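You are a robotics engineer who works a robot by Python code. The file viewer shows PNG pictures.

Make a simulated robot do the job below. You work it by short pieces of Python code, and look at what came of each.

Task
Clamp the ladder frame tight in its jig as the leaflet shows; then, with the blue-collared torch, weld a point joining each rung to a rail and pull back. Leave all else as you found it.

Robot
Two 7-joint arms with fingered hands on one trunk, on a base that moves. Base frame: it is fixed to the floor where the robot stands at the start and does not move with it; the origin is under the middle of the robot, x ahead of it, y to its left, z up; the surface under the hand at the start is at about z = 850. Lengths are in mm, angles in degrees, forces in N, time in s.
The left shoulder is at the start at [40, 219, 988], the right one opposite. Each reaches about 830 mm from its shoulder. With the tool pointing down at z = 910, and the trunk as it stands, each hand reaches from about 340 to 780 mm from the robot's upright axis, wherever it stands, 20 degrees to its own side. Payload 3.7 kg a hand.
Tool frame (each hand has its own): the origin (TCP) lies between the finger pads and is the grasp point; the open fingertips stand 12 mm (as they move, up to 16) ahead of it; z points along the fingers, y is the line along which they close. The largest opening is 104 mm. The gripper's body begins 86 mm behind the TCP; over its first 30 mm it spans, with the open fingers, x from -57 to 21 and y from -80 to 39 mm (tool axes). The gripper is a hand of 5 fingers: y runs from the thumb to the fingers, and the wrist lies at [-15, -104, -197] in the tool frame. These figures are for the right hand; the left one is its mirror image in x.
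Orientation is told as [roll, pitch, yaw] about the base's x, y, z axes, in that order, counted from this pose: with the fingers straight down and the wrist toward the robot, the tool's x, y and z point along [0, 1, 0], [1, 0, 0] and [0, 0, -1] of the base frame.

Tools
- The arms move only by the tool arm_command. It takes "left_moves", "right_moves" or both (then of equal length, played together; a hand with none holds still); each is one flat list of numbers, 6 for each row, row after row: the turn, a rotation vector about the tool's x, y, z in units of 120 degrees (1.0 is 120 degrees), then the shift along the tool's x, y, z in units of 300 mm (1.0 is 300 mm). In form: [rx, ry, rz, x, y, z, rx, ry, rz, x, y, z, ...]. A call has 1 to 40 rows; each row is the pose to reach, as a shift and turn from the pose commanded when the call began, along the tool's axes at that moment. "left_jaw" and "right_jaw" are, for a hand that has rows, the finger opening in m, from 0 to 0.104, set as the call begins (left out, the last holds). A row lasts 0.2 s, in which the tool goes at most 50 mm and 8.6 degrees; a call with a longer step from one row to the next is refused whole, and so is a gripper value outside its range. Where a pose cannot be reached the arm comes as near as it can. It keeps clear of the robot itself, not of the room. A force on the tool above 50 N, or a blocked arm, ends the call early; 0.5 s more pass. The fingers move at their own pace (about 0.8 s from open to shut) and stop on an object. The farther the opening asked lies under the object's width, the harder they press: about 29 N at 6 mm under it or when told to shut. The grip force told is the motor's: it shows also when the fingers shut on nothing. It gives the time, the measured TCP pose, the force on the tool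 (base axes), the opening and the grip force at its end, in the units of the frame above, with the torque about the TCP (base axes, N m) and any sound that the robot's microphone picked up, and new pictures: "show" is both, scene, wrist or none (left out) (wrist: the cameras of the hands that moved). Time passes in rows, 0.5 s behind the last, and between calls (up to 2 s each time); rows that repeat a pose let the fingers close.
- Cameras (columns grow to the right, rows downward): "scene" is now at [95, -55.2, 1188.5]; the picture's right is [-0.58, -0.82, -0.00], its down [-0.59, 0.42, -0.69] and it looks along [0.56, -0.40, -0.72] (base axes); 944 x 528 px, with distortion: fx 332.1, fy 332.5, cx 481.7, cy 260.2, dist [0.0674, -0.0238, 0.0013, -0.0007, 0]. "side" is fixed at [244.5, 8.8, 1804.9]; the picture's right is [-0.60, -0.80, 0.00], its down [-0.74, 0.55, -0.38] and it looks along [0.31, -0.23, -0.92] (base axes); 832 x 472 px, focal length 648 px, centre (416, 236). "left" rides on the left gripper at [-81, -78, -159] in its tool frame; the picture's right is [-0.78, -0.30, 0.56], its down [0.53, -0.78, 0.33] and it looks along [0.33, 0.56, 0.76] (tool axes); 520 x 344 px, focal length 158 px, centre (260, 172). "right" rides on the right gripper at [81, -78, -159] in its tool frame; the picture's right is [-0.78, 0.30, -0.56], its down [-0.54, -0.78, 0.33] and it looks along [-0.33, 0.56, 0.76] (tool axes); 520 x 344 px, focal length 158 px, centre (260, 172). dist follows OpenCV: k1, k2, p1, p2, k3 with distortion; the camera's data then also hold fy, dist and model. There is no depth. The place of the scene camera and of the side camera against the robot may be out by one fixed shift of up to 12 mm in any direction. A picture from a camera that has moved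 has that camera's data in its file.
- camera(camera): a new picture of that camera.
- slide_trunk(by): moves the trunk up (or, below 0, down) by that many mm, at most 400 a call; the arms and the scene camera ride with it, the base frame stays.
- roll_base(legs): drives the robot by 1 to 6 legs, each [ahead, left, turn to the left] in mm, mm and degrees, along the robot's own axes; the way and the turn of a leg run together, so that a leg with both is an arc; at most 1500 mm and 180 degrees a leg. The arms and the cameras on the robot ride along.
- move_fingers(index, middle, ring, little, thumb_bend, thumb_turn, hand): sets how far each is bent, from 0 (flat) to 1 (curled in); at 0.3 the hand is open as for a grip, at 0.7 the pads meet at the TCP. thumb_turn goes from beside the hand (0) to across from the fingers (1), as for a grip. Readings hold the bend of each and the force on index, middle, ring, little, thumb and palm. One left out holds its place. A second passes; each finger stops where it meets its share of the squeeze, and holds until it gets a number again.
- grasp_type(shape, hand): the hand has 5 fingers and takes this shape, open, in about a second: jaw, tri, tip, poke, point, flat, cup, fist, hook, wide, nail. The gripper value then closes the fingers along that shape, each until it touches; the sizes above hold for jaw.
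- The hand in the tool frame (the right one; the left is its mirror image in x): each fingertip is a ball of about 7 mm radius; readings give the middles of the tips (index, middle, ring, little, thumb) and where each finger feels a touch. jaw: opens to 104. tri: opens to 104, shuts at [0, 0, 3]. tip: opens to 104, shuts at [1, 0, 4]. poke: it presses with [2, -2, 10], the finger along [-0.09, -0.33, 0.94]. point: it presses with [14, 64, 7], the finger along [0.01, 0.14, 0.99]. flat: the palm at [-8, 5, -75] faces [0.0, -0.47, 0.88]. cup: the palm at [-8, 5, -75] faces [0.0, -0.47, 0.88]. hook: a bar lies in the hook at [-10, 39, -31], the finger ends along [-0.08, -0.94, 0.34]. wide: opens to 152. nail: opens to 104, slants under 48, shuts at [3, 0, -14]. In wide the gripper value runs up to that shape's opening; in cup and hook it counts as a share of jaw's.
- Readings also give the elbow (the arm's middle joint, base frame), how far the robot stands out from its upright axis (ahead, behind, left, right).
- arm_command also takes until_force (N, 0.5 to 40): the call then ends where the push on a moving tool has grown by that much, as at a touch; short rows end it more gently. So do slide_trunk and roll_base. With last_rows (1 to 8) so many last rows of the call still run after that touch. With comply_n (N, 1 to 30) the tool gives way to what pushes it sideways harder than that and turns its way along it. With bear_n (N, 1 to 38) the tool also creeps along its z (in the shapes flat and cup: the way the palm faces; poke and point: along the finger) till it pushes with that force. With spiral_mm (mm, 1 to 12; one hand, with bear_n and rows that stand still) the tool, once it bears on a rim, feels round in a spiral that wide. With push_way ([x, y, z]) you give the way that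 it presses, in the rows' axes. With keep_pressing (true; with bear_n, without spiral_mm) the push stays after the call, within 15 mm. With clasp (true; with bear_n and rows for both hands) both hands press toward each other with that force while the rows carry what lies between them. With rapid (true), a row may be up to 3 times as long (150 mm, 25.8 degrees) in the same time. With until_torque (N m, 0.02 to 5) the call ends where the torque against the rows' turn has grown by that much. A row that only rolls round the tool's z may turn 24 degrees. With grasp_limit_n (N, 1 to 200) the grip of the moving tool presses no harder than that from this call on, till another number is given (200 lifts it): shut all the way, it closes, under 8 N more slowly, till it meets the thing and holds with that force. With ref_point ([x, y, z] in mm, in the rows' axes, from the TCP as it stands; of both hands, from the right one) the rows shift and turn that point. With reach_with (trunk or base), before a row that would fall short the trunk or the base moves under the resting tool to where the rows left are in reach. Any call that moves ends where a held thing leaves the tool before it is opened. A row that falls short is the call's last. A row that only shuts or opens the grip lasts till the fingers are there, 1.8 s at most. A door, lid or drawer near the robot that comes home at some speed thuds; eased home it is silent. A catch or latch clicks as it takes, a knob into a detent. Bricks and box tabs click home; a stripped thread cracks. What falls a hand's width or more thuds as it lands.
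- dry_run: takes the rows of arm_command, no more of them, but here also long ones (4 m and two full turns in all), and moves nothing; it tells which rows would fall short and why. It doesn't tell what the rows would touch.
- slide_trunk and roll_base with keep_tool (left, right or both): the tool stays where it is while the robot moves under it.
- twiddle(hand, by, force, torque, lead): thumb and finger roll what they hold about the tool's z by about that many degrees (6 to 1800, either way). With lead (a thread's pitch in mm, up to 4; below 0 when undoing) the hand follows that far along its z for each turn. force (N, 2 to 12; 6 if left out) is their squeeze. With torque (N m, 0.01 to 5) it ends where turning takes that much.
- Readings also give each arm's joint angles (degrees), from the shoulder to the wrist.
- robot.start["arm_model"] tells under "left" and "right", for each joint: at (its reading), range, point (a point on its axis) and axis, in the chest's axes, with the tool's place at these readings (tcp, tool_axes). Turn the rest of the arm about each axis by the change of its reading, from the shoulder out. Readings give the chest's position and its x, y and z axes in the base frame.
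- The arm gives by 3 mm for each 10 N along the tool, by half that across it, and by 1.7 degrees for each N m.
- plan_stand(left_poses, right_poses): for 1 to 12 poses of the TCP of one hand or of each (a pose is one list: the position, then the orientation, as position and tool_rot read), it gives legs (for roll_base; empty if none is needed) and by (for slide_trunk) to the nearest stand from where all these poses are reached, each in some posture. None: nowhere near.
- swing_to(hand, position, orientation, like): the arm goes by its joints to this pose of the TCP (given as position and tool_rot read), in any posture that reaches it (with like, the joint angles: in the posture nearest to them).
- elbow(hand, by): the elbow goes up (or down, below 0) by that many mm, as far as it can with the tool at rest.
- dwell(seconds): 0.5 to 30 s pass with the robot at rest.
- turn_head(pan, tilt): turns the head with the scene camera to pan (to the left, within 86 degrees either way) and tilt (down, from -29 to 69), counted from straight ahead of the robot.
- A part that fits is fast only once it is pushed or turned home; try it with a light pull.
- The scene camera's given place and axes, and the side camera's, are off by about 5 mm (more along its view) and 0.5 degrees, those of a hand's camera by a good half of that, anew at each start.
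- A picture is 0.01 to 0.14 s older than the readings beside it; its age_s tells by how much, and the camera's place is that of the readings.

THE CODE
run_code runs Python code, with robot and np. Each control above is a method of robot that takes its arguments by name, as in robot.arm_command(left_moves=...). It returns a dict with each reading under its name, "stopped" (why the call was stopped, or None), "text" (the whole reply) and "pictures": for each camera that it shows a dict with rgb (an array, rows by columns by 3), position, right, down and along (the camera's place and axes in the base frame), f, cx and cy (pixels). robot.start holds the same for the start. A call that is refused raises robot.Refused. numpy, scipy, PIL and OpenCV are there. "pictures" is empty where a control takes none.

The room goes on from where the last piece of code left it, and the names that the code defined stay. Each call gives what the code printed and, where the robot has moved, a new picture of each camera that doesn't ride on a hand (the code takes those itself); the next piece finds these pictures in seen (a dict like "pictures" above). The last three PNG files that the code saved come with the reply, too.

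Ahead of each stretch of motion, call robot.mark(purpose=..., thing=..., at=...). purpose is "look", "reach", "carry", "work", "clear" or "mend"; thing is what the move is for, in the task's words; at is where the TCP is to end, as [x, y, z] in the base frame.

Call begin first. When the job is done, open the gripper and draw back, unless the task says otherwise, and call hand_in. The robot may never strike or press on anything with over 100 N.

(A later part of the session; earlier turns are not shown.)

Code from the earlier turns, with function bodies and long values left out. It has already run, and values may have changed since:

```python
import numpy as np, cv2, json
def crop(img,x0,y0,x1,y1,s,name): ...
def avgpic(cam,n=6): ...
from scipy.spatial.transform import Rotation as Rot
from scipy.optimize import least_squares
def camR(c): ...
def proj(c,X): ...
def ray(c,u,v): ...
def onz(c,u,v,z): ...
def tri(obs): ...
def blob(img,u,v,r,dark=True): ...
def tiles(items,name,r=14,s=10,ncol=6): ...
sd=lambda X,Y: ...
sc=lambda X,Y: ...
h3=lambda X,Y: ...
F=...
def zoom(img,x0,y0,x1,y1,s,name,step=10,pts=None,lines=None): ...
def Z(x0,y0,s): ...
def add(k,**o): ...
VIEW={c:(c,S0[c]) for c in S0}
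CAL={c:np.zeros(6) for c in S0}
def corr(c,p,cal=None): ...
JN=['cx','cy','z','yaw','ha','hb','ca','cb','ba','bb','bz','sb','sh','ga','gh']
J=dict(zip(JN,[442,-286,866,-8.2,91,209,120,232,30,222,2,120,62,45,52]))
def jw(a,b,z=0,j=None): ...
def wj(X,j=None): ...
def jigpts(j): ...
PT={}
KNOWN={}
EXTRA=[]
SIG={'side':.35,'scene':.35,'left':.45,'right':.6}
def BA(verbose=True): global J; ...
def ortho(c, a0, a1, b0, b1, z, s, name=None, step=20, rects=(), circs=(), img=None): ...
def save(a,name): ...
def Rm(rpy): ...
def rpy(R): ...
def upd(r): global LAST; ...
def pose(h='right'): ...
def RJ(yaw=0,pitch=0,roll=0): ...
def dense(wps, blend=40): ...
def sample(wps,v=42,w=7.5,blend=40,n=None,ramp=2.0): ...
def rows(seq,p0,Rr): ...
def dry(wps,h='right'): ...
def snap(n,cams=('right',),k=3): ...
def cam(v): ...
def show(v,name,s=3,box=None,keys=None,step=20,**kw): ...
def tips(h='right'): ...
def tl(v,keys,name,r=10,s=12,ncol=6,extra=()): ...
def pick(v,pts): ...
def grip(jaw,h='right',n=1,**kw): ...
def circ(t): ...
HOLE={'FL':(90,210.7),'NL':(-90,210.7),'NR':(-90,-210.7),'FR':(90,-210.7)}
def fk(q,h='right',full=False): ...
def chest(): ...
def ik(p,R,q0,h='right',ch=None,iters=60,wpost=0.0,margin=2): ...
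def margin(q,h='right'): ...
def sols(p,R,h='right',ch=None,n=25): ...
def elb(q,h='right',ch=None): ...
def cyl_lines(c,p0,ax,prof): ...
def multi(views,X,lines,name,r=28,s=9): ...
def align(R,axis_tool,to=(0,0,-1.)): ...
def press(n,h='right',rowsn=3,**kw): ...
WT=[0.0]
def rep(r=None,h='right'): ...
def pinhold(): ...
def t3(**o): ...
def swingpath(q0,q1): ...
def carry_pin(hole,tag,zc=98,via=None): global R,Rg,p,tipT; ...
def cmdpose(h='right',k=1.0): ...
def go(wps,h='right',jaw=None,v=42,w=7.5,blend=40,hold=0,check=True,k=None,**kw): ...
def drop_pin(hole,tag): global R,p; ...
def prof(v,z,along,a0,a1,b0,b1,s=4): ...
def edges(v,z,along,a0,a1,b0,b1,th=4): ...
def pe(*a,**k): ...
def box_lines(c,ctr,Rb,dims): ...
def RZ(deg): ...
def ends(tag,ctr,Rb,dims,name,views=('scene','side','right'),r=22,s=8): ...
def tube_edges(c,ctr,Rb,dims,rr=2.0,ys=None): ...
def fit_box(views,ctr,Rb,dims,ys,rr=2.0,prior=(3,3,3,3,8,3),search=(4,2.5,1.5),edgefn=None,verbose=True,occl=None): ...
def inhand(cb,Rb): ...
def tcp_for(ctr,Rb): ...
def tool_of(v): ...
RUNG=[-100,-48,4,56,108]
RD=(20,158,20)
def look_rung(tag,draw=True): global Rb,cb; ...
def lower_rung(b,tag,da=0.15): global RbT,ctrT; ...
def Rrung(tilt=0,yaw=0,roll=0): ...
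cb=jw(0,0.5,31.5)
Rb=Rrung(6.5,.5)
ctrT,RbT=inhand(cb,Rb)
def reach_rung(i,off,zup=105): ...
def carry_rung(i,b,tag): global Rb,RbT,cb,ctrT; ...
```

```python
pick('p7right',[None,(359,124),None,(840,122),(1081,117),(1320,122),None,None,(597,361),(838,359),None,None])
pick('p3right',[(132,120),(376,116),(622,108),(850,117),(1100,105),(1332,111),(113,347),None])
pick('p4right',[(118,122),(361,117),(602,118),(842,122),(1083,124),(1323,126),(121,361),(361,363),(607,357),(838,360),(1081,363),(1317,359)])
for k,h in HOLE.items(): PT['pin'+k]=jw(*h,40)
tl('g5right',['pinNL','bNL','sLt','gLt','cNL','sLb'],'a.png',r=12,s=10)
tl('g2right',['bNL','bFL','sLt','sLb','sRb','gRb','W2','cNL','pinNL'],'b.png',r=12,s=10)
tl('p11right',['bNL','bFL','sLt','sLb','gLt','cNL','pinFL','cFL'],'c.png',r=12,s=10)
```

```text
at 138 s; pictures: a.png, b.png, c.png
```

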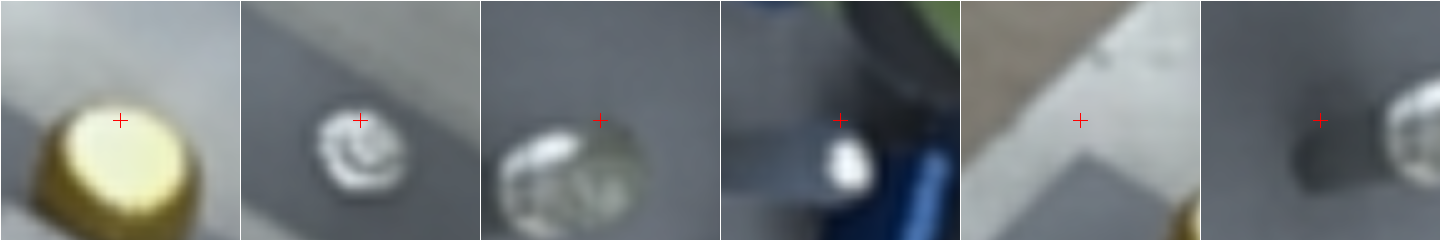

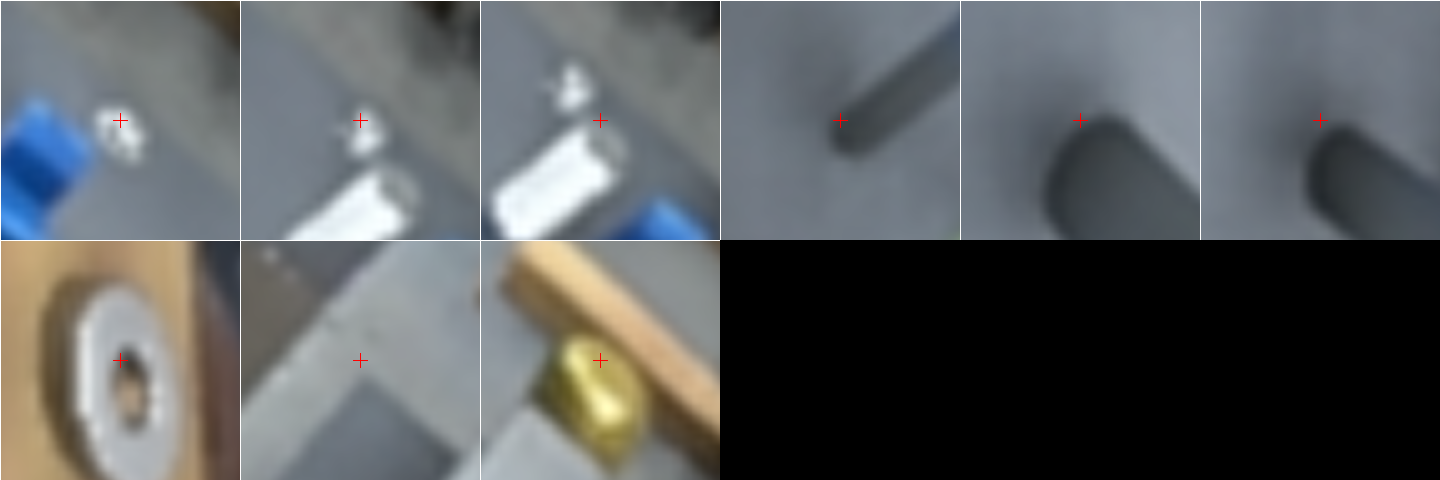

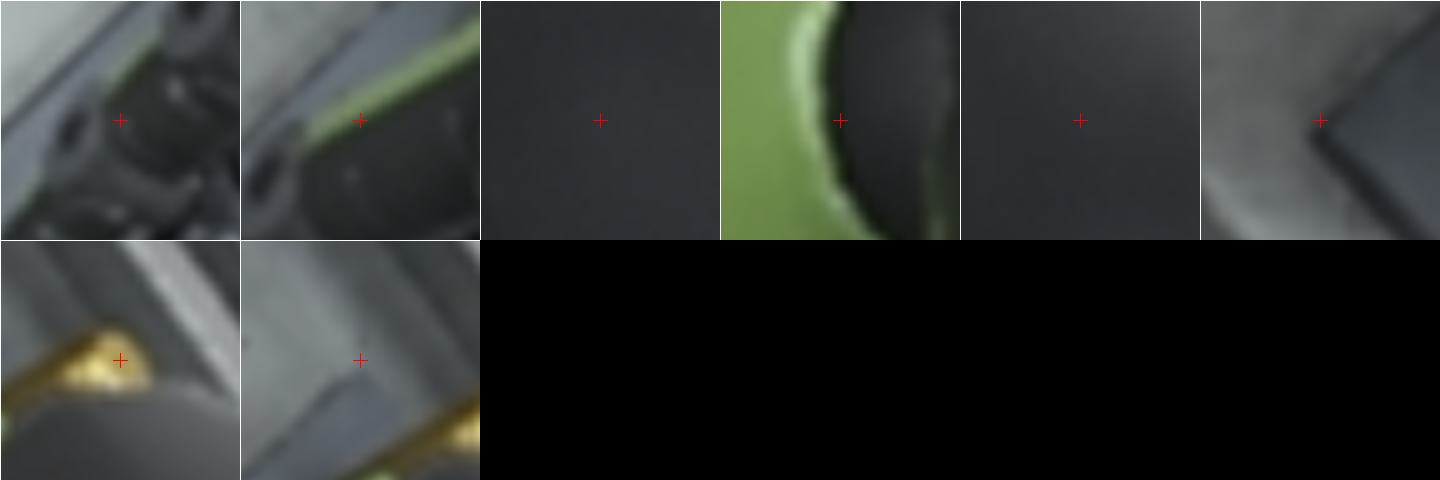

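```python
pick('g5right',[(126,157),(362,152),(603,174),(849,164),(1083,152),(1323,160)])
pick('g2right',[(122,134),(365,134),(604,147),(851,136),None,None,(130,389),(366,381),None])
pick('p11right',[None,None,None,None,None,(1318,135),None,None])
_jp=jigpts
def jigpts(j):
    o=_jp(j)
    for n,sa in(('N',-1),('F',1)):
        for m,sb in(('L',1),('R',-1)): o['pin'+n+m]=jw(sa*j['ha'],sb*j['hb'],40,j)
    return o
VC={}
def cam(v):
    c,p=VIEW[v];return corr(c,p,CAL[c]+VC.get(v,0))
def BA(verbose=True):
    global J
    jp=jigpts(J);free=[k for k in F if k not in jp and k not in KNOWN and len(F[k])>1]
    for k in free:
        if k not in PT: PT[k]=tri([(cam(v),p) for v,p in F[k].items()])[0]
    cams=list(CAL)
    byv={v:[k for k in F if v in F[k] and (k in jp or k in free or k in KNOWN)] for v in VIEW};byv={v:k for v,k in byv.items() if k}
    mv=[v for v in byv if VIEW[v][0]!='side'];n0=24+len(JN);n1=n0+3*len(free)
    x0=np.r_[np.concatenate([CAL[c] for c in cams]),[J[n] for n in JN],np.concatenate([PT[k] for k in free]),np.concatenate([VC.get(v,np.zeros(6)) for v in mv])]
    def un(x):
        cal={c:x[6*i:6*i+6] for i,c in enumerate(cams)};j=dict(zip(JN,x[24:n0]))
        pts=jigpts(j);pts.update({k:x[n0+3*i:][:3] for i,k in enumerate(free)});pts.update(KNOWN)
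        return cal,j,pts,{v:x[n1+6*i:][:6] for i,v in enumerate(mv)}
    def res(x,rep=False):
        cal,j,pts,vc=un(x);r=[]
        for v,ks in byv.items():
            c,p=VIEW[v];e=proj(corr(c,p,cal[c]+vc.get(v,0)),[pts[k] for k in ks])-np.array([F[k][v] for k in ks])
            w=np.array([1.5 if k.startswith('tip') else SIG[c] for k in ks])
            r.append((e/w[:,None]).ravel())
            if rep: print(v,len(ks),'rms %.2f'%np.sqrt((e**2).mean()),np.round(vc.get(v,0),2),[(k,np.round(ee,1).tolist()) for k,ee in zip(ks,e) if np.abs(ee).max()>1.0])
        for c in cams: r.append(cal[c]/(np.array([8,8,9,.5,.5,.5]) if c in('side','scene') else np.array([2.5,2.5,3,.3,.3,.3])))
        for v in mv: r.append(vc[v]/(np.array([.5,.5,.5,.08,.08,.08]) if VIEW[v][0]=='scene' else np.array([.8,.8,.8,.12,.12,.12])))
        for f in EXTRA: r.append(np.atleast_1d(f(j,pts)))
        return np.concatenate(r)
    s=least_squares(res,x0,loss='soft_l1',f_scale=2,x_scale='jac',max_nfev=25)
    cal,J,pts,vc=un(s.x);CAL.update(cal);PT.update(pts);VC.update(vc)
    if verbose:
        res(s.x,True);print({c:np.round(v,2).tolist() for c,v in CAL.items()});print({k:round(float(v),2) for k,v in J.items()})
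        cov=np.linalg.pinv(s.jac.T@s.jac);print('sd jig',np.sqrt(np.diag(cov))[24:28])
SIG['right']=.4
print({k:round(float(v),2) for k,v in J.items()});cbj=wj(cb);Rbj=RZ(0).T@Rb
BA()
```

```text
{'cx': 440.92, 'cy': -289.84, 'z': 863.71, 'yaw': -8.2, 'ha': 89.91, 'hb': 210.72, 'ca': 124.45, 'cb': 234.38, 'ba': 30.0, 'bb': 221.54, 'bz': 1.72, 'sb': 119.98, 'sh': 64.39, 'ga': 50.01, 'gh': 46.35}
side 50 rms 0.12 0 []
scene 54 rms 0.34 [ 0.02 -0.1   0.18 -0.   -0.02 -0.  ] [('tip0ri', [0.6, -1.7]), ('tip0rm', [1.0, -0.4]), ('tip0rt', [1.5, -0.7]), ('tip0lr', [-0.9, 1.4])]
left 14 rms 0.25 [ 0.   -0.02 -0.29 -0.04  0.01 -0.03] []
right 12 rms 0.54 [-0.03  0.24 -0.31 -0.07 -0.02  0.01] [('tip0ri', [-1.3, 0.6]), ('tip0rm', [-1.4, 0.8])]
p1right 17 rms 0.34 [ 0.33  0.29  0.88 -0.03  0.04 -0.03] [('tip1m', [-0.5, 1.1])]
p1scene 18 rms 0.20 [ 0.    0.1  -0.15 -0.01  0.01 -0.01] [('tip1t', [-0.3, -1.1])]
p3right 7 rms 0.18 [-0.75  0.14 -0.77 -0.07  0.02  0.02] []
p4right 12 rms 0.10 [ 0.32  0.44 -0.18 -0.    0.04 -0.02] []
p7right 6 rms 0.13 [ 0.13  0.44  0.15 -0.03  0.03  0.  ] []
p11right 1 rms 0.15 [ 0.49 -0.51  0.27  0.04  0.04  0.  ] []
g2right 6 rms 0.29 [-0.29 -0.07  0.1   0.04 -0.08 -0.  ] []
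g5right 6 rms 0.16 [ 0.05 -1.17 -0.    0.09 -0.02 -0.  ] []
{'side': [5.51, -2.11, -0.34, -0.0, -0.16, 0.37], 'scene': [5.96, 0.54, 7.91, -0.47, -0.08, -0.33], 'left': [0.01, -0.24, -5.47, -0.29, 0.08, -0.22], 'right': [3.4, 0.22, 1.69, -0.2, 0.24, -0.16]}
{'cx': 442.89, 'cy': -290.91, 'z': 862.81, 'yaw': -8.23, 'ha': 89.98, 'hb': 210.9, 'ca': 124.62, 'cb': 234.53, 'ba': 30.05, 'bb': 221.75, 'bz': 1.62, 'sb': 119.99, 'sh': 64.31, 'ga': 50.11, 'gh': 46.37}
sd jig [0.53 0.49 0.59 0.1 ]
at 138 s; pictures: none, as the robot has not moved
```

```python
ys=np.array([y for y in np.linspace(-74,74,24) if abs(y+21)>20])
for vs in (['g5scene','g5side'],['g5scene','g5side','g5right']):
    cb,Rb=fit_box(vs,jw(*cbj),RZ(0)@Rbj,RD,ys,rr=2.6,prior=(2,2,2,2,4,2),search=(3,2,1.5));print('   rel',np.degrees(Rot.from_matrix(Rb@RZ(90).T).as_rotvec())@RZ(0))
ends('g5',cb,Rb,RD,'a.png')
def rel(Rb): return np.degrees(Rot.from_matrix(Rb@RZ(90).T).as_rotvec())@RZ(0)
```

```text
fit n [42, 33] med 0.12 ctr [ -2.7  160.29  53.12] rot(a,b,z) [-3.12  3.62 89.3 ] dx [-0.13  0.13  0.21 -0.12  0.32 -0.01]
   rel [-4.3   0.32 -0.66]
fit n [42, 33, 43] med 0.19 ctr [ -2.57 160.25  53.  ] rot(a,b,z) [-1.92  2.41 89.23] dx [-0.01  0.08  0.09 -0.12 -1.22 -0.1 ]
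   rel [-2.76  0.31 -0.75]
at 138 s; pictures: a.png
```

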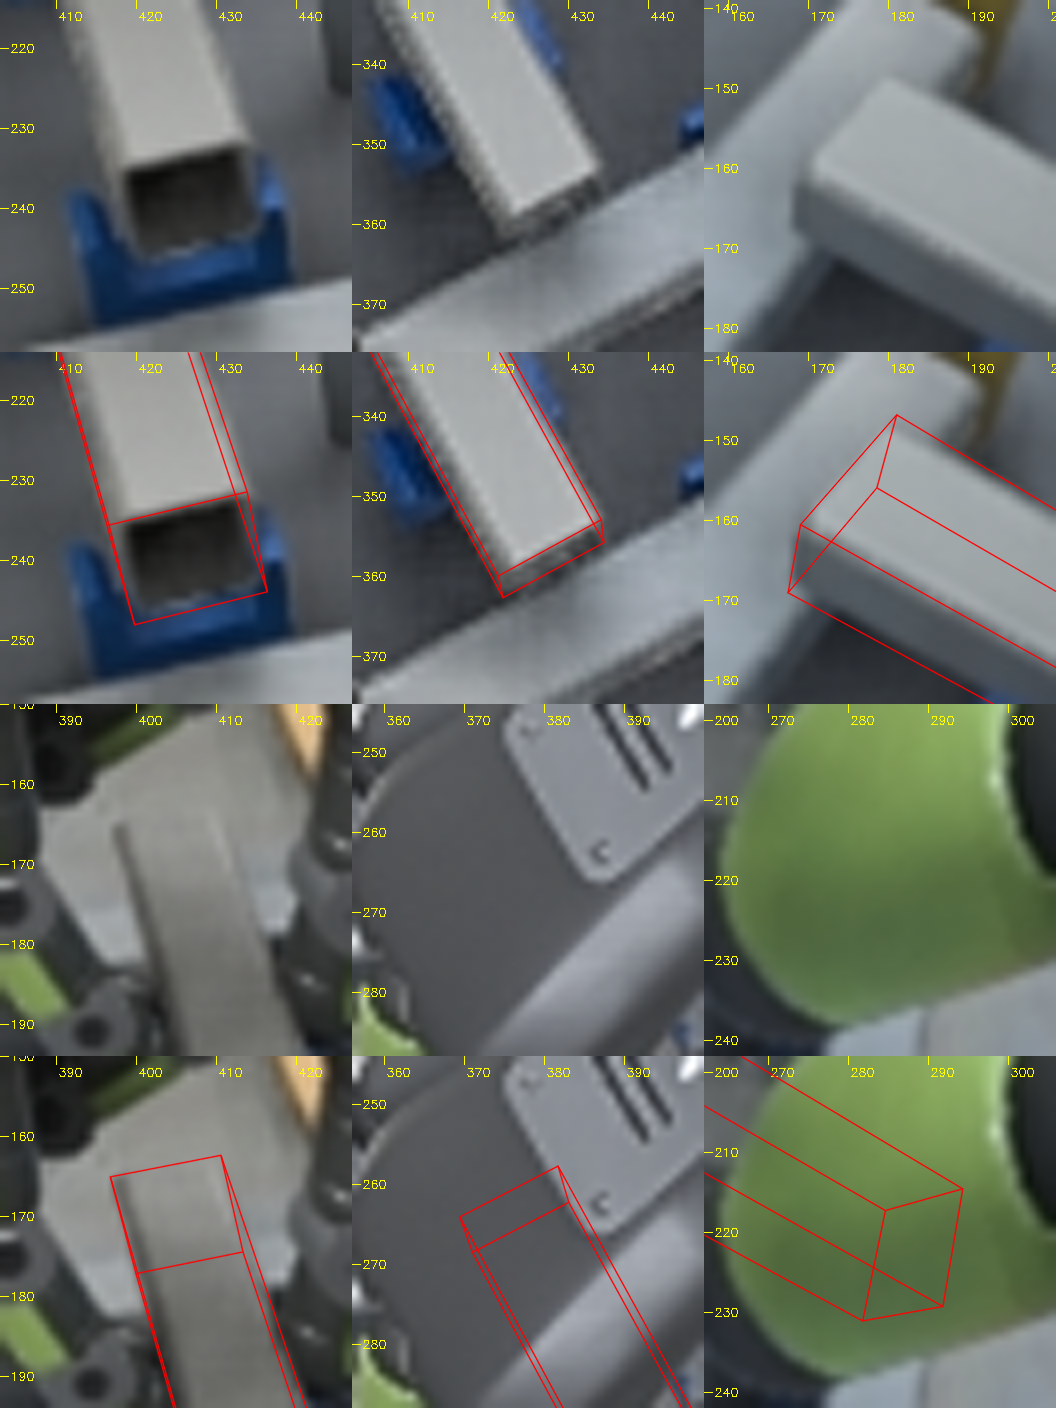

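```python
def toe_in(b,tag):
    global ctrT,RbT
    e=rel(Rb);Rm_=Rrung(e[1],e[2],e[0]*.5)
    ctrT,RbT=inhand(cb,Rm_)
    r=go([tcp_for(jw(-1.0,b,48),Rrung(4))+(2,),tcp_for(jw(-1.0,b,40),Rrung(4))+(.7,),tcp_for(jw(1.8,b,38.5),Rrung(4))+(.7,),tcp_for(jw(1.5,b,29),Rrung(2))+(2,),tcp_for(jw(.8,b,22),Rrung(0))+(1,),tcp_for(jw(.8,b,18.5),Rrung(0))],v=4,w=2,until_force=7,k=1)
    look_rung(tag,False);ends(tag,jw(.5,b,22),RZ(90),RD,'a.png')
toe_in(160,'g6')
```

```text
t 141.0 | jig [ 21.9 161.   26.7] rot [ 3.5 -1.4 90.6] F [-1.1, -1.6, 3.4] T [-0.06, -0.01, -0.02] gap 14.5 grip 16.3 ff [7.8, 6.7, 0.0, 0.0, 15.2, 0.0]  
     {'right_touch': [[9.1, 9.1, 3.4], [-8.2, 9.8, 2.9], None, None, [0.4, -11.4, 2.7]]}
ctr [  0.22 159.56  21.69]
fit n [46, 36] med 0.14 ctr [  0.03 159.73  23.79] rot(a,b,z) [-4.11  2.94 90.03] dx [-0.16  0.2   2.09 -0.39  4.81  0.25]
   rel [-4.48 -0.75  0.08]
at 141 s; pictures: scene, side, a.png
```

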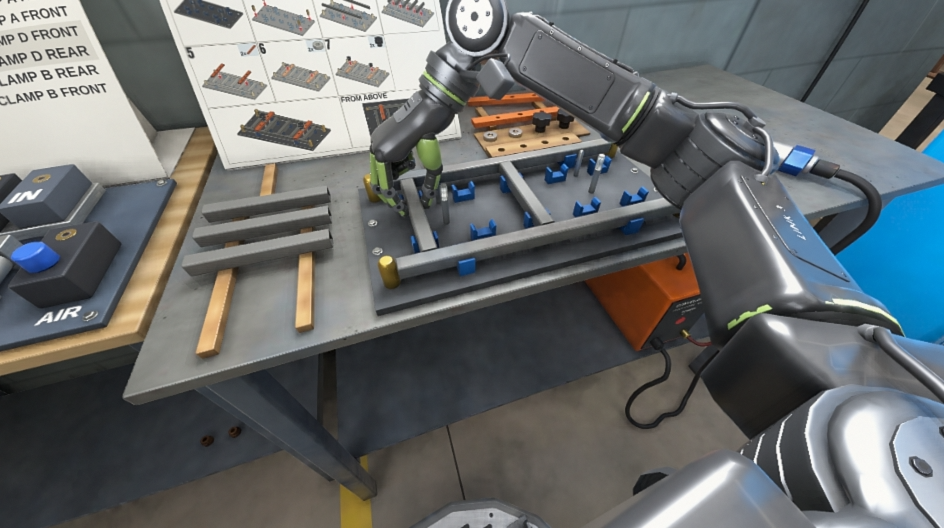

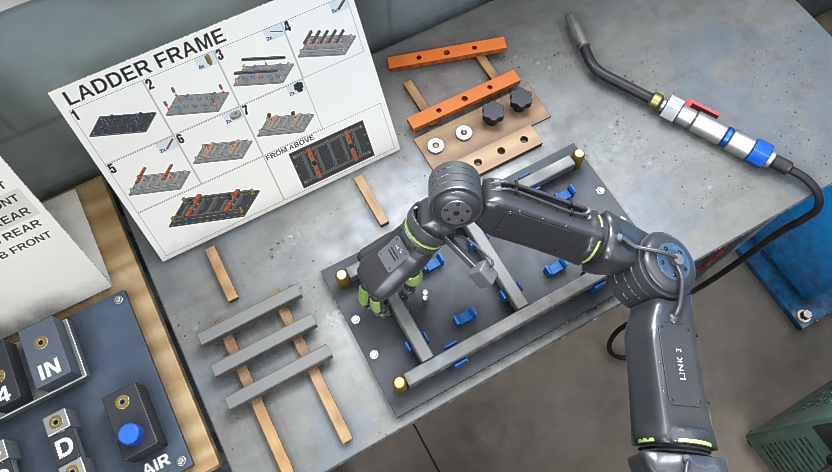

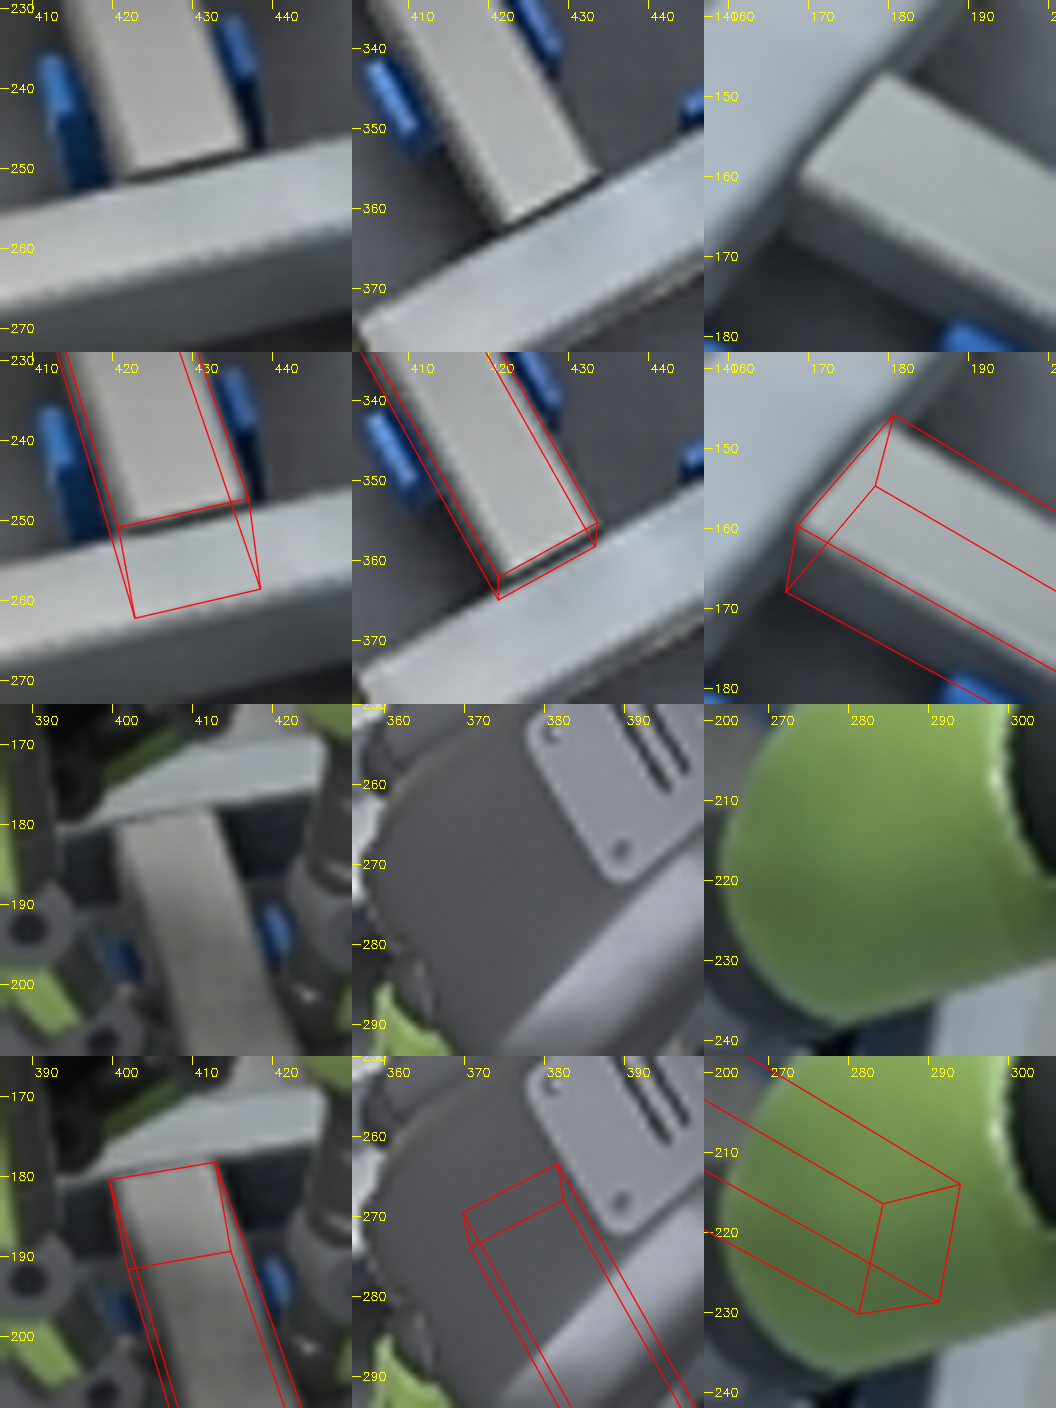

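```python
def look_rung(tag,draw=True):
    global cb,Rb
    snap(tag,('right','scene','side'));p,R=pose();print('ctr',wj(p+R@ctrT))
    off=ctrT[0];ys=np.array([y for y in np.linspace(-74,74,24) if abs(y+off)>20])
    for vs in(['scene','side'],['scene','side','right']):
        cb,Rb=fit_box([tag+v for v in vs],p+R@ctrT,R@RbT,RD,ys,rr=2.6,prior=(2,2,2,3,4,2),search=(4,2.5,1.5));print('   rel',rel(Rb))
    if draw: ends(tag,cb,Rb,RD,'a.png')
def carry_rung(i,b,tag):
    global ctrT,RbT,cb,Rb
    p,R=cmdpose('right',.35);a=wj(p)
    ctrT=R.T@(jw(RUNG[i],355,9.5)-p);ctrT[1]=-.3;ctrT[2]+=.5
    RbT=R.T@RZ(0)@Rot.from_euler('x',-3,degrees=True).as_matrix()
    WT[0]=1.3
    robot.mark(purpose='carry',thing='rung',at=list(tcp_for(jw(0,b,22),RZ(90))[0]))
    go([(jw(a[0],a[1],112),R,30),tcp_for(jw(-1,b,102),Rrung(4))+(20,),tcp_for(jw(-1,b,53),Rrung(4))],v=40,w=8.2,hold=1,k=.35)
    return look_rung(tag)
def toe_in(b,tag):
    global ctrT,RbT
    e=rel(Rb);Rm_=Rrung(e[1],e[2],e[0]*.5)
    ctrT,RbT=inhand(cb,Rm_)
    r=go([tcp_for(jw(-1.0,b,48),Rrung(4))+(2,),tcp_for(jw(-1.0,b,40),Rrung(4))+(.7,),tcp_for(jw(1.8,b,38.5),Rrung(4))+(.7,),tcp_for(jw(1.5,b,29),Rrung(2))+(2,),tcp_for(jw(.8,b,22),Rrung(0))+(1,),tcp_for(jw(.8,b,19),Rrung(0))],v=4,w=2,until_force=7,k=1)
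    snap(tag,('right','scene','side'));p,R=pose();print('ctr',wj(p+R@ctrT));ends(tag,jw(.5,b,22),RZ(90),RD,'a.png')
robot.mark(purpose='clear',thing='rung',at=list(pose()[0]+[0,0,70]))
grip(27)
reach_rung(2,23)
carry_rung(2,80,'g7')
```

```text
t 143.2 | jig [ 21.6 161.2  26.6] rot [ 3.7 -1.1 90.6] F [0.2, 0.6, 0.7] T [0.0, 0.0, -0.01] gap 27.6 grip 0.1 ff [0.1, 0.0, 0.1, 0.0, 0.0, 0.1]  
     {'right_mean force': [-0.09, 0.48, -0.17]}
   tips [[9.0, 20.6, 4.0], [-7.7, 21.1, 4.0], [-25.0, -7.0, -56.7], [-35.9, -8.3, -63.5], [-0.4, -22.5, 3.1]]
t 146.8 | jig [  2.5 330.2  37.2] rot [ 0.1 -0.2 -0.2] F [-0.1, -0.1, -0.5] T [0.0, 0.0, 0.02] gap 27.1 grip 0.0 ff [0.0, 0.1, 0.1, 0.0, 0.0, 0.1]  
t 148.0 | jig [  2.6 330.8  14.7] rot [ 0.  -0.2 -0.1] F [-0.5, 0.0, 0.7] T [-0.01, -0.03, -0.03] gap 29.4 grip 0.0 ff [0.1, 0.4, 0.1, 0.0, 0.1, 0.0]  
     {'right_touch': [None, [-9.0, 42.6, -3.2], None, None, None]}
t 149.3 | jig [  2.7 330.7  14.6] rot [ 0.1 -0.2 -0.1] F [-0.9, 0.3, 0.9] T [0.03, -0.01, -0.02] gap 14.5 grip 20.1 ff [9.6, 8.4, 0.0, 0.1, 18.0, 0.0]  
     {'right_mean force': [0.14, -0.22, 0.09], 'right_touch': [[8.5, 9.8, 3.5], [-8.0, 9.4, 4.8], None, None, [-0.4, -10.3, 3.3]]}
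   tips [[8.7, 14.3, 4.3], [-7.9, 14.5, 4.2], [-25.5, -6.9, -58.6], [-35.8, -7.8, -65.9], [-0.1, -15.5, 3.6]]
t 153.2 | jig [22.2 78.7 55.1] rot [ 7.1 -0.1 90.1] F [-0.2, 0.7, -1.5] T [0.01, -0.03, -0.01] gap 13.8 grip 13.0 ff [7.6, 6.0, 0.0, 0.1, 13.5, 0.0]  
     {'right_touch': [[9.0, 8.5, 4.6], [-9.3, 9.9, 3.3], None, None, [1.1, -11.7, 3.4]]}
ctr [-1.87 78.35 51.84]
fit n [64, 48] med 0.31 ctr [-1.44 78.7  51.15] rot(a,b,z) [ 2.66 -0.53 89.5 ] dx [ 0.47  0.28 -0.69 -2.71 -2.02 -0.58]
   rel [ 2.03  1.36 -0.49]
fit n [64, 49, 40] med 0.31 ctr [-1.59 79.15 51.86] rot(a,b,z) [ 1.51  0.59 89.49] dx [ 0.39  0.75  0.01 -2.73 -0.58 -0.65]
   rel [ 0.59  1.34 -0.5 ]
at 153 s; pictures: scene, side, a.png
```

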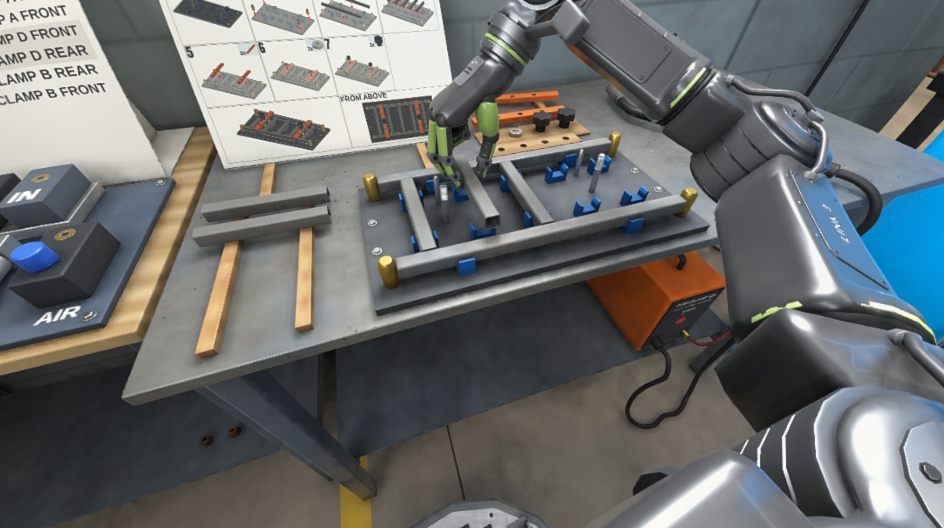

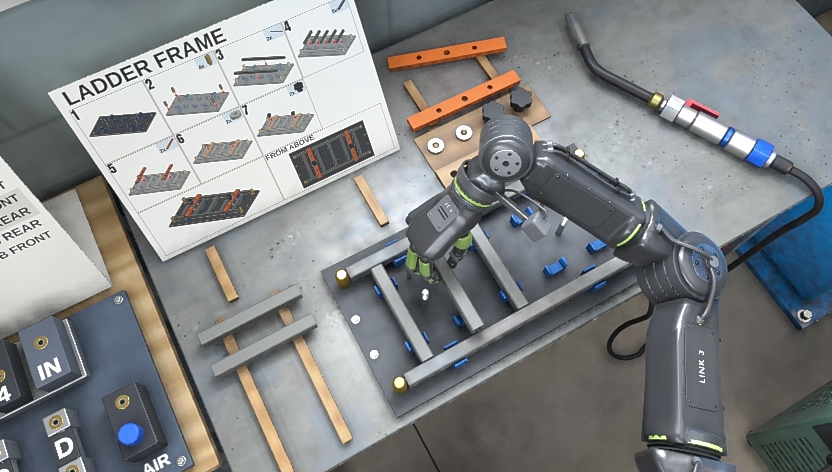

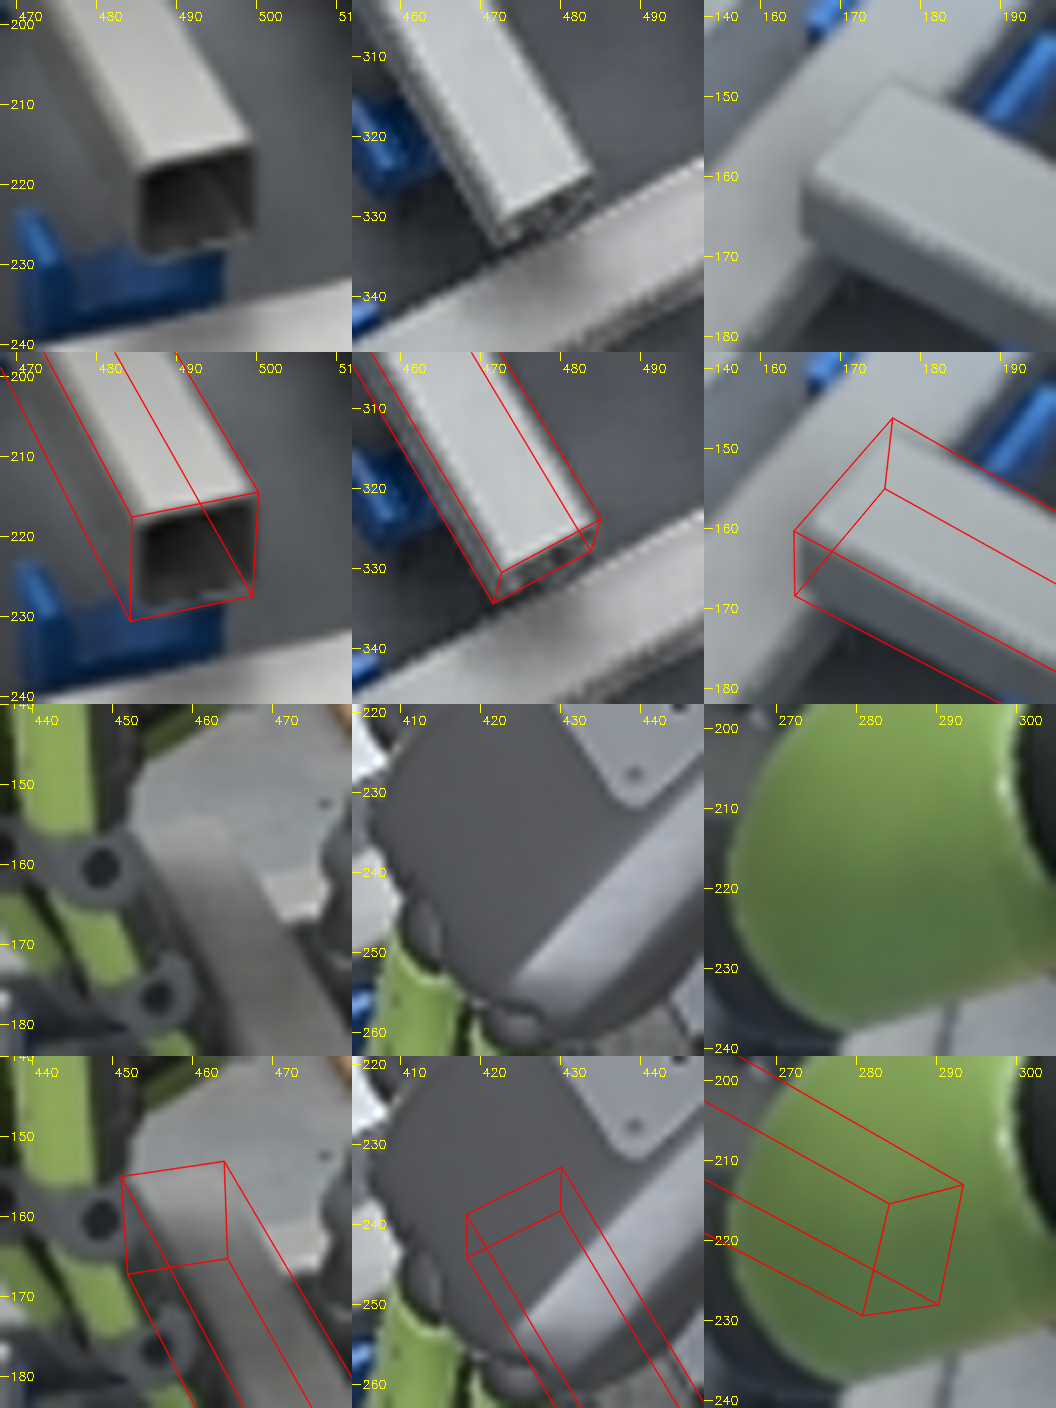

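```python
toe_in(80,'g8')
```

```text
t 155.9 | jig [26.5 79.9 26. ] rot [ 5.5  0.3 90.4] F [-0.2, 0.1, 3.9] T [0.02, -0.01, 0.03] gap 14.7 grip 18.2 ff [9.9, 7.4, 0.0, 0.1, 16.8, 0.0]  
     {'right_touch': [[9.4, 8.8, 3.9], [-10.2, 8.6, 3.0], None, None, [0.4, -11.0, 2.9]]}
ctr [ 2.88 80.24 22.09]
at 156 s; pictures: scene, side, a.png
```

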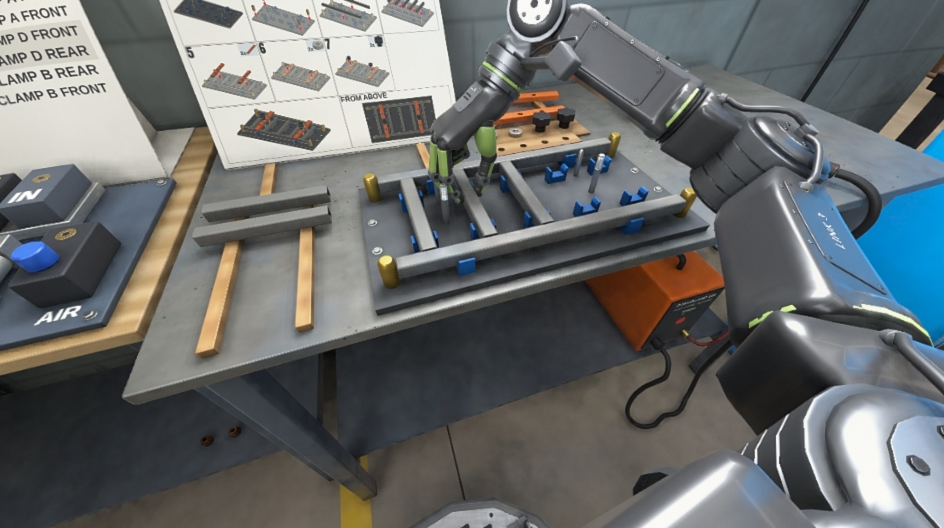

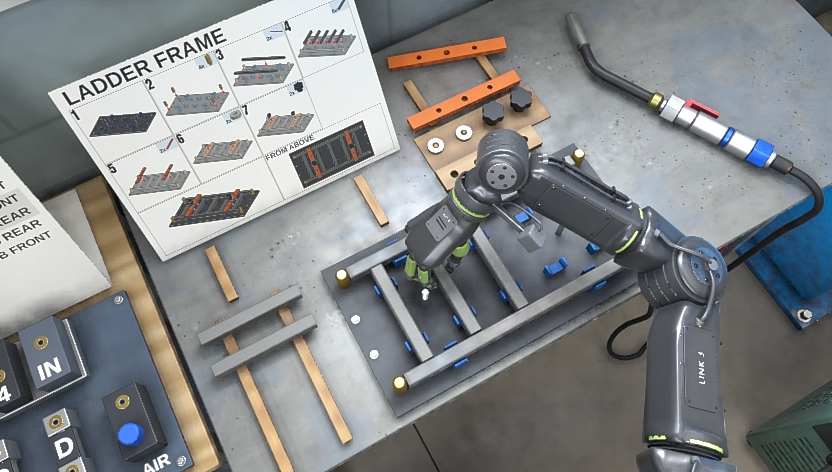

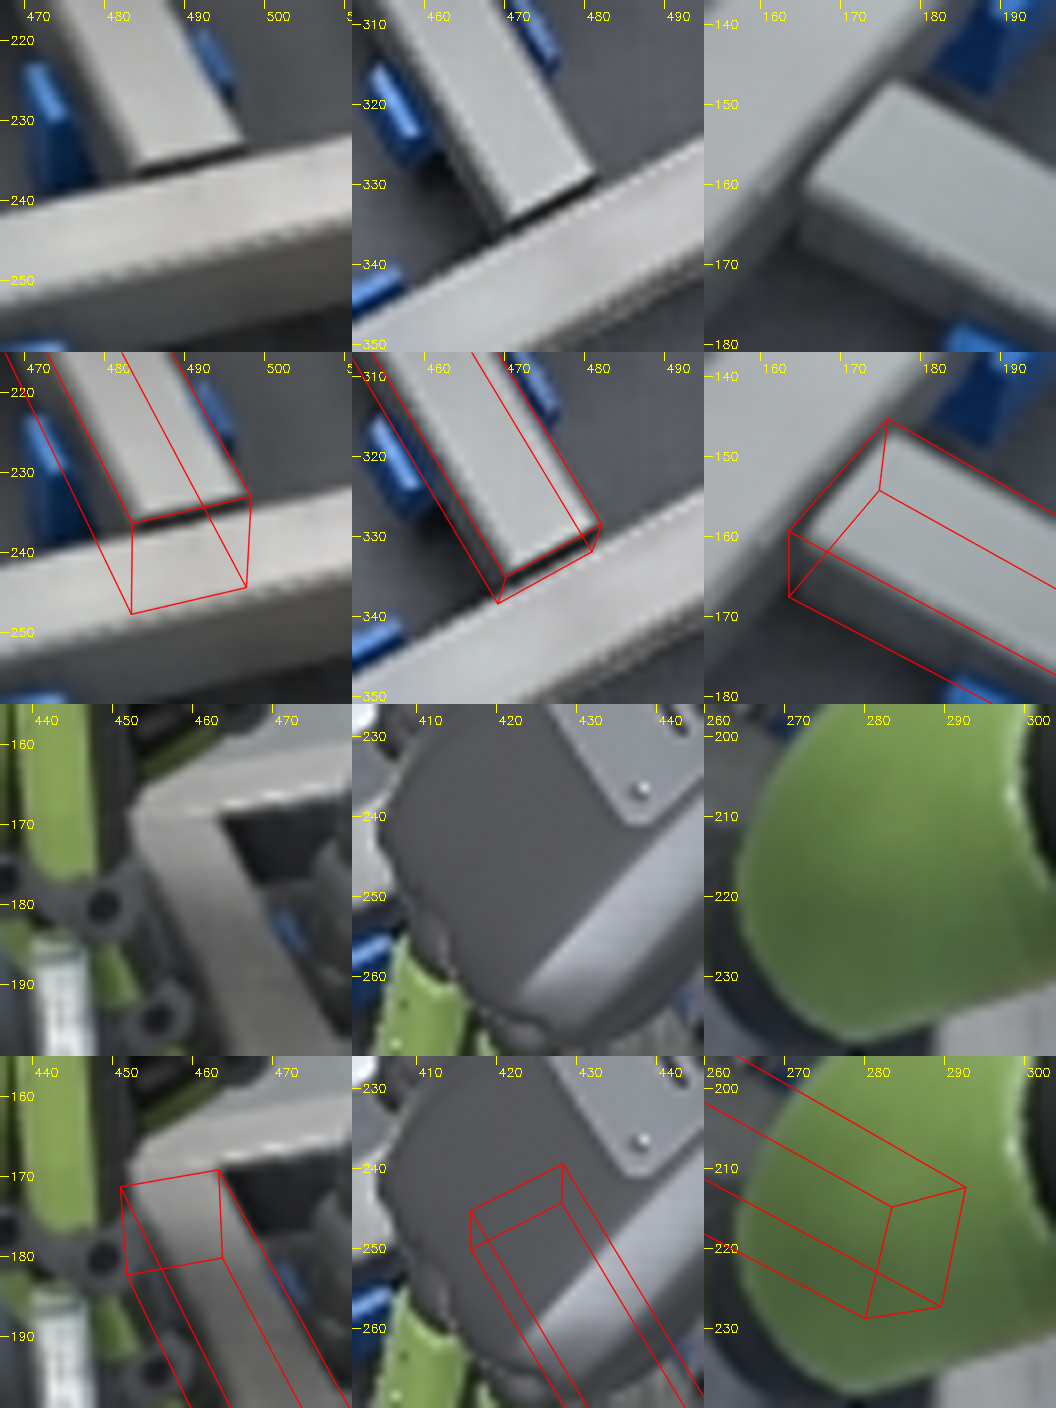

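```python
robot.mark(purpose='clear',thing='rung',at=list(pose()[0]+[0,0,70]))
grip(26)
reach_rung(3,20.5)
carry_rung(3,-80,'g9')
```

```text
t 158.2 | jig [25.8 80.2 27.1] rot [ 5.7  0.4 90.4] F [0.0, -0.1, -0.8] T [0.0, 0.02, -0.04] gap 26.5 grip 0.0 ff [0.0, 0.0, 0.0, 0.0, 0.0, 0.0]  
     {'right_mean force': [-0.03, 0.57, -0.19]}
   tips [[8.2, 21.0, 4.3], [-9.0, 20.2, 4.7], [-24.7, -5.9, -58.8], [-36.6, -6.9, -63.2], [0.9, -21.0, 2.4]]
t 161.9 | jig [ 54.7 337.9  36. ] rot [-0.1 -0.2  0.2] F [-0.2, 0.2, 0.8] T [0.01, 0.01, 0.0] gap 26.5 grip 0.1 ff [0.0, 0.0, 0.0, 0.0, 0.0, 0.0]  
t 163.0 | jig [ 55.3 334.6  15.3] rot [-0.1 -0.2 -0.3] F [0.5, 0.2, -0.1] T [-0.04, -0.04, 0.01] gap 29.3 grip 0.0 ff [0.0, 0.3, 0.0, 0.1, 0.0, 0.0]  
     {'right_touch': [None, [-9.2, 43.0, -3.6], None, None, None]}
t 164.3 | jig [ 55.3 335.   15.1] rot [-0.1 -0.1 -0.3] F [-0.3, 0.3, -1.2] T [0.02, 0.0, -0.02] gap 14.5 grip 20.9 ff [11.4, 8.5, 0.0, 0.1, 19.5, 0.1]  
     {'right_mean force': [0.03, 0.37, 0.11], 'right_touch': [[8.6, 9.6, 4.1], [-9.3, 9.8, 2.8], None, None, [-0.1, -10.4, 3.7]]}
   tips [[10.6, 13.9, 4.3], [-8.4, 15.8, 2.1], [-25.1, -7.1, -59.1], [-36.2, -8.3, -65.1], [0.3, -14.5, 3.2]]
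t 169.0 | jig [ 19.7 -81.3  54.5] rot [ 7.1 -0.1 89.9] F [-1.2, 1.4, 0.1] T [-0.01, -0.02, -0.01] gap 14.4 grip 16.2 ff [8.7, 6.3, 0.0, 0.0, 15.2, 0.1]  
     {'right_touch': [[8.3, 9.1, 3.7], [-8.9, 10.7, 2.6], None, None, [-0.5, -11.4, 3.5]]}
ctr [ -1.31 -81.58  50.71]
fit n [70, 56] med 0.29 ctr [ -2.17 -81.73  51.44] rot(a,b,z) [-0.39  1.94 92.24] dx [-0.87 -0.03  0.73 -3.15  1.63  2.16]
   rel [-1.47  0.98  2.25]
fit n [69, 56, 42] med 0.42 ctr [ -2.47 -80.36  52.82] rot(a,b,z) [-0.03  2.09 91.89] dx [-0.97  1.37  2.11 -2.83  1.48  1.82]
   rel [-1.34  1.3   1.9 ]
at 169 s; pictures: scene, side, a.png
```

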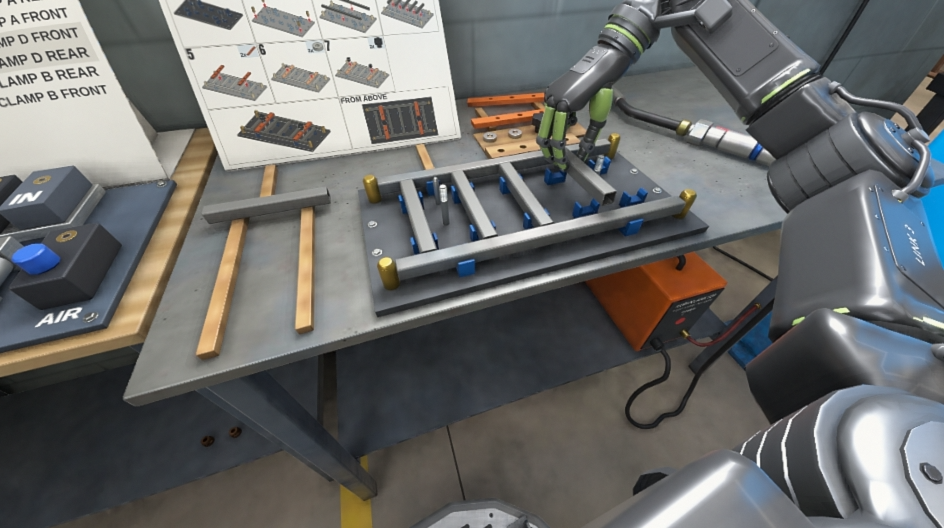

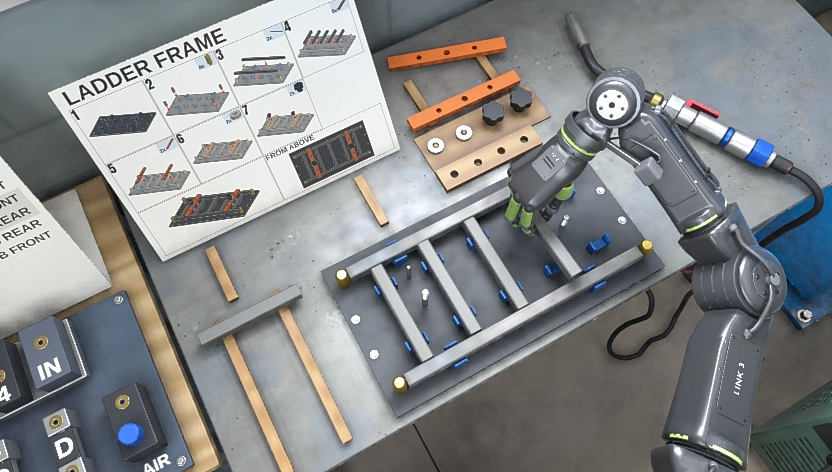

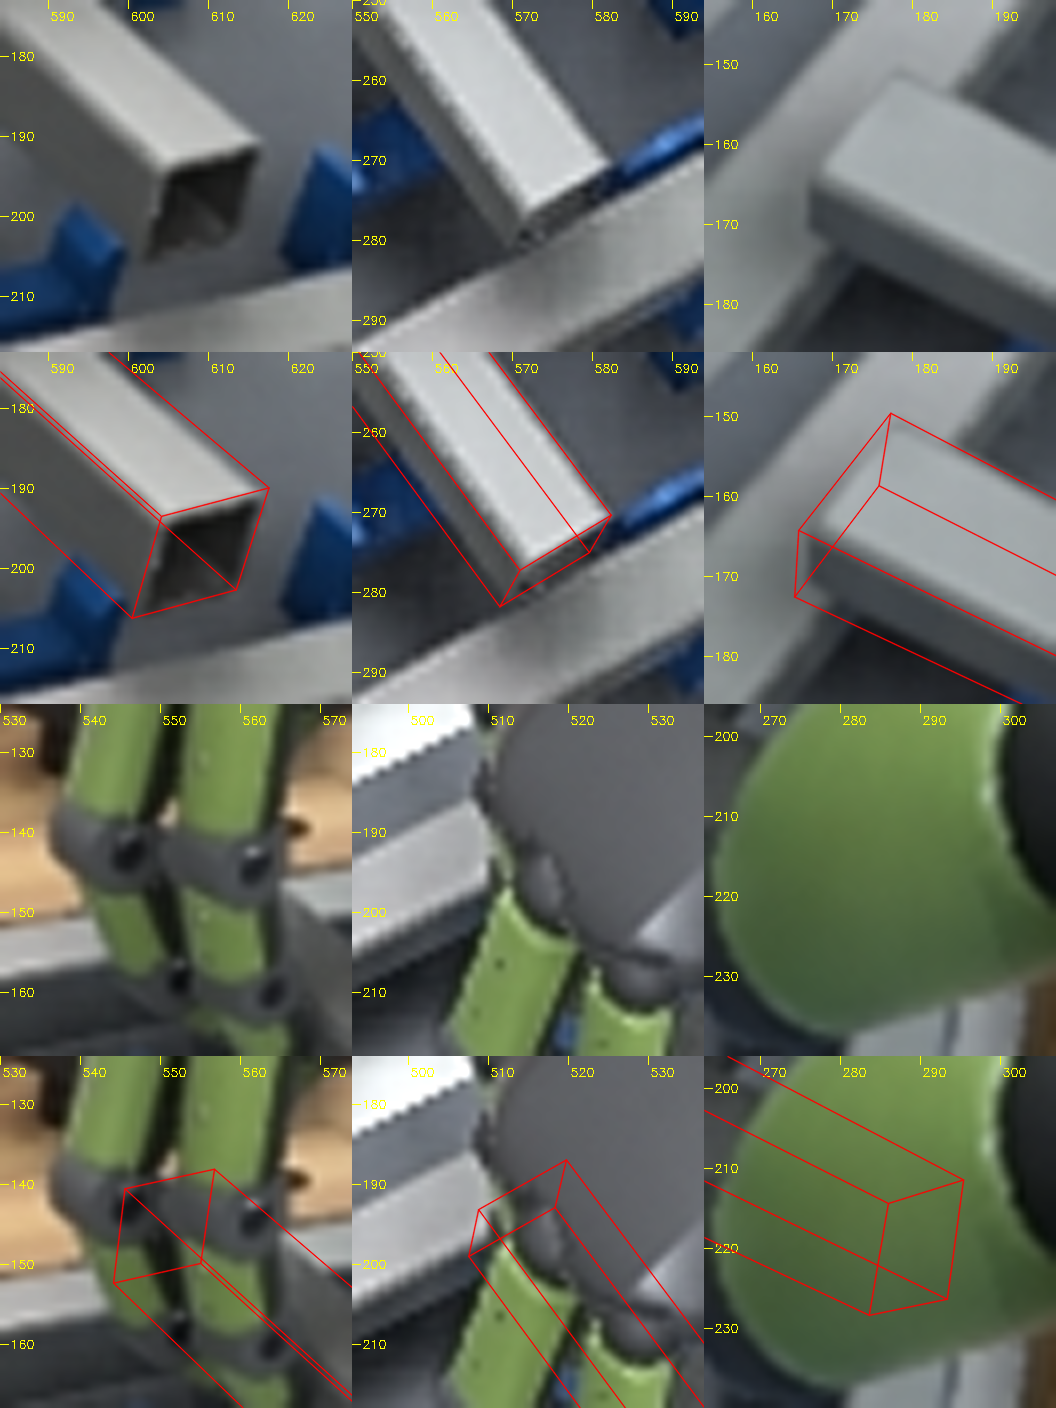

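```python
cb=jw(-2.2,-81.1,52.1)
toe_in(-80,'g10')
```

```text
t 172.0 | jig [ 22.  -80.3  26.3] rot [ 5.7 -1.  88. ] F [-1.5, 1.7, -0.4] T [0.03, 0.01, 0.03] gap 15.0 grip 17.9 ff [9.6, 7.6, 0.1, 0.1, 15.7, 0.0] | stop stopped in row 12 (right hand): the force on the tool changed by as much as was asked; the commanded pose now lies on the row's line, as far along as the tool got
     {'right_touch': [[8.1, 9.6, 4.3], [-8.8, 10.5, 2.7], None, None, [0.3, -9.4, 3.1]]}
ctr [  0.26 -79.28  23.37]
at 172 s; pictures: scene, side, a.png
```

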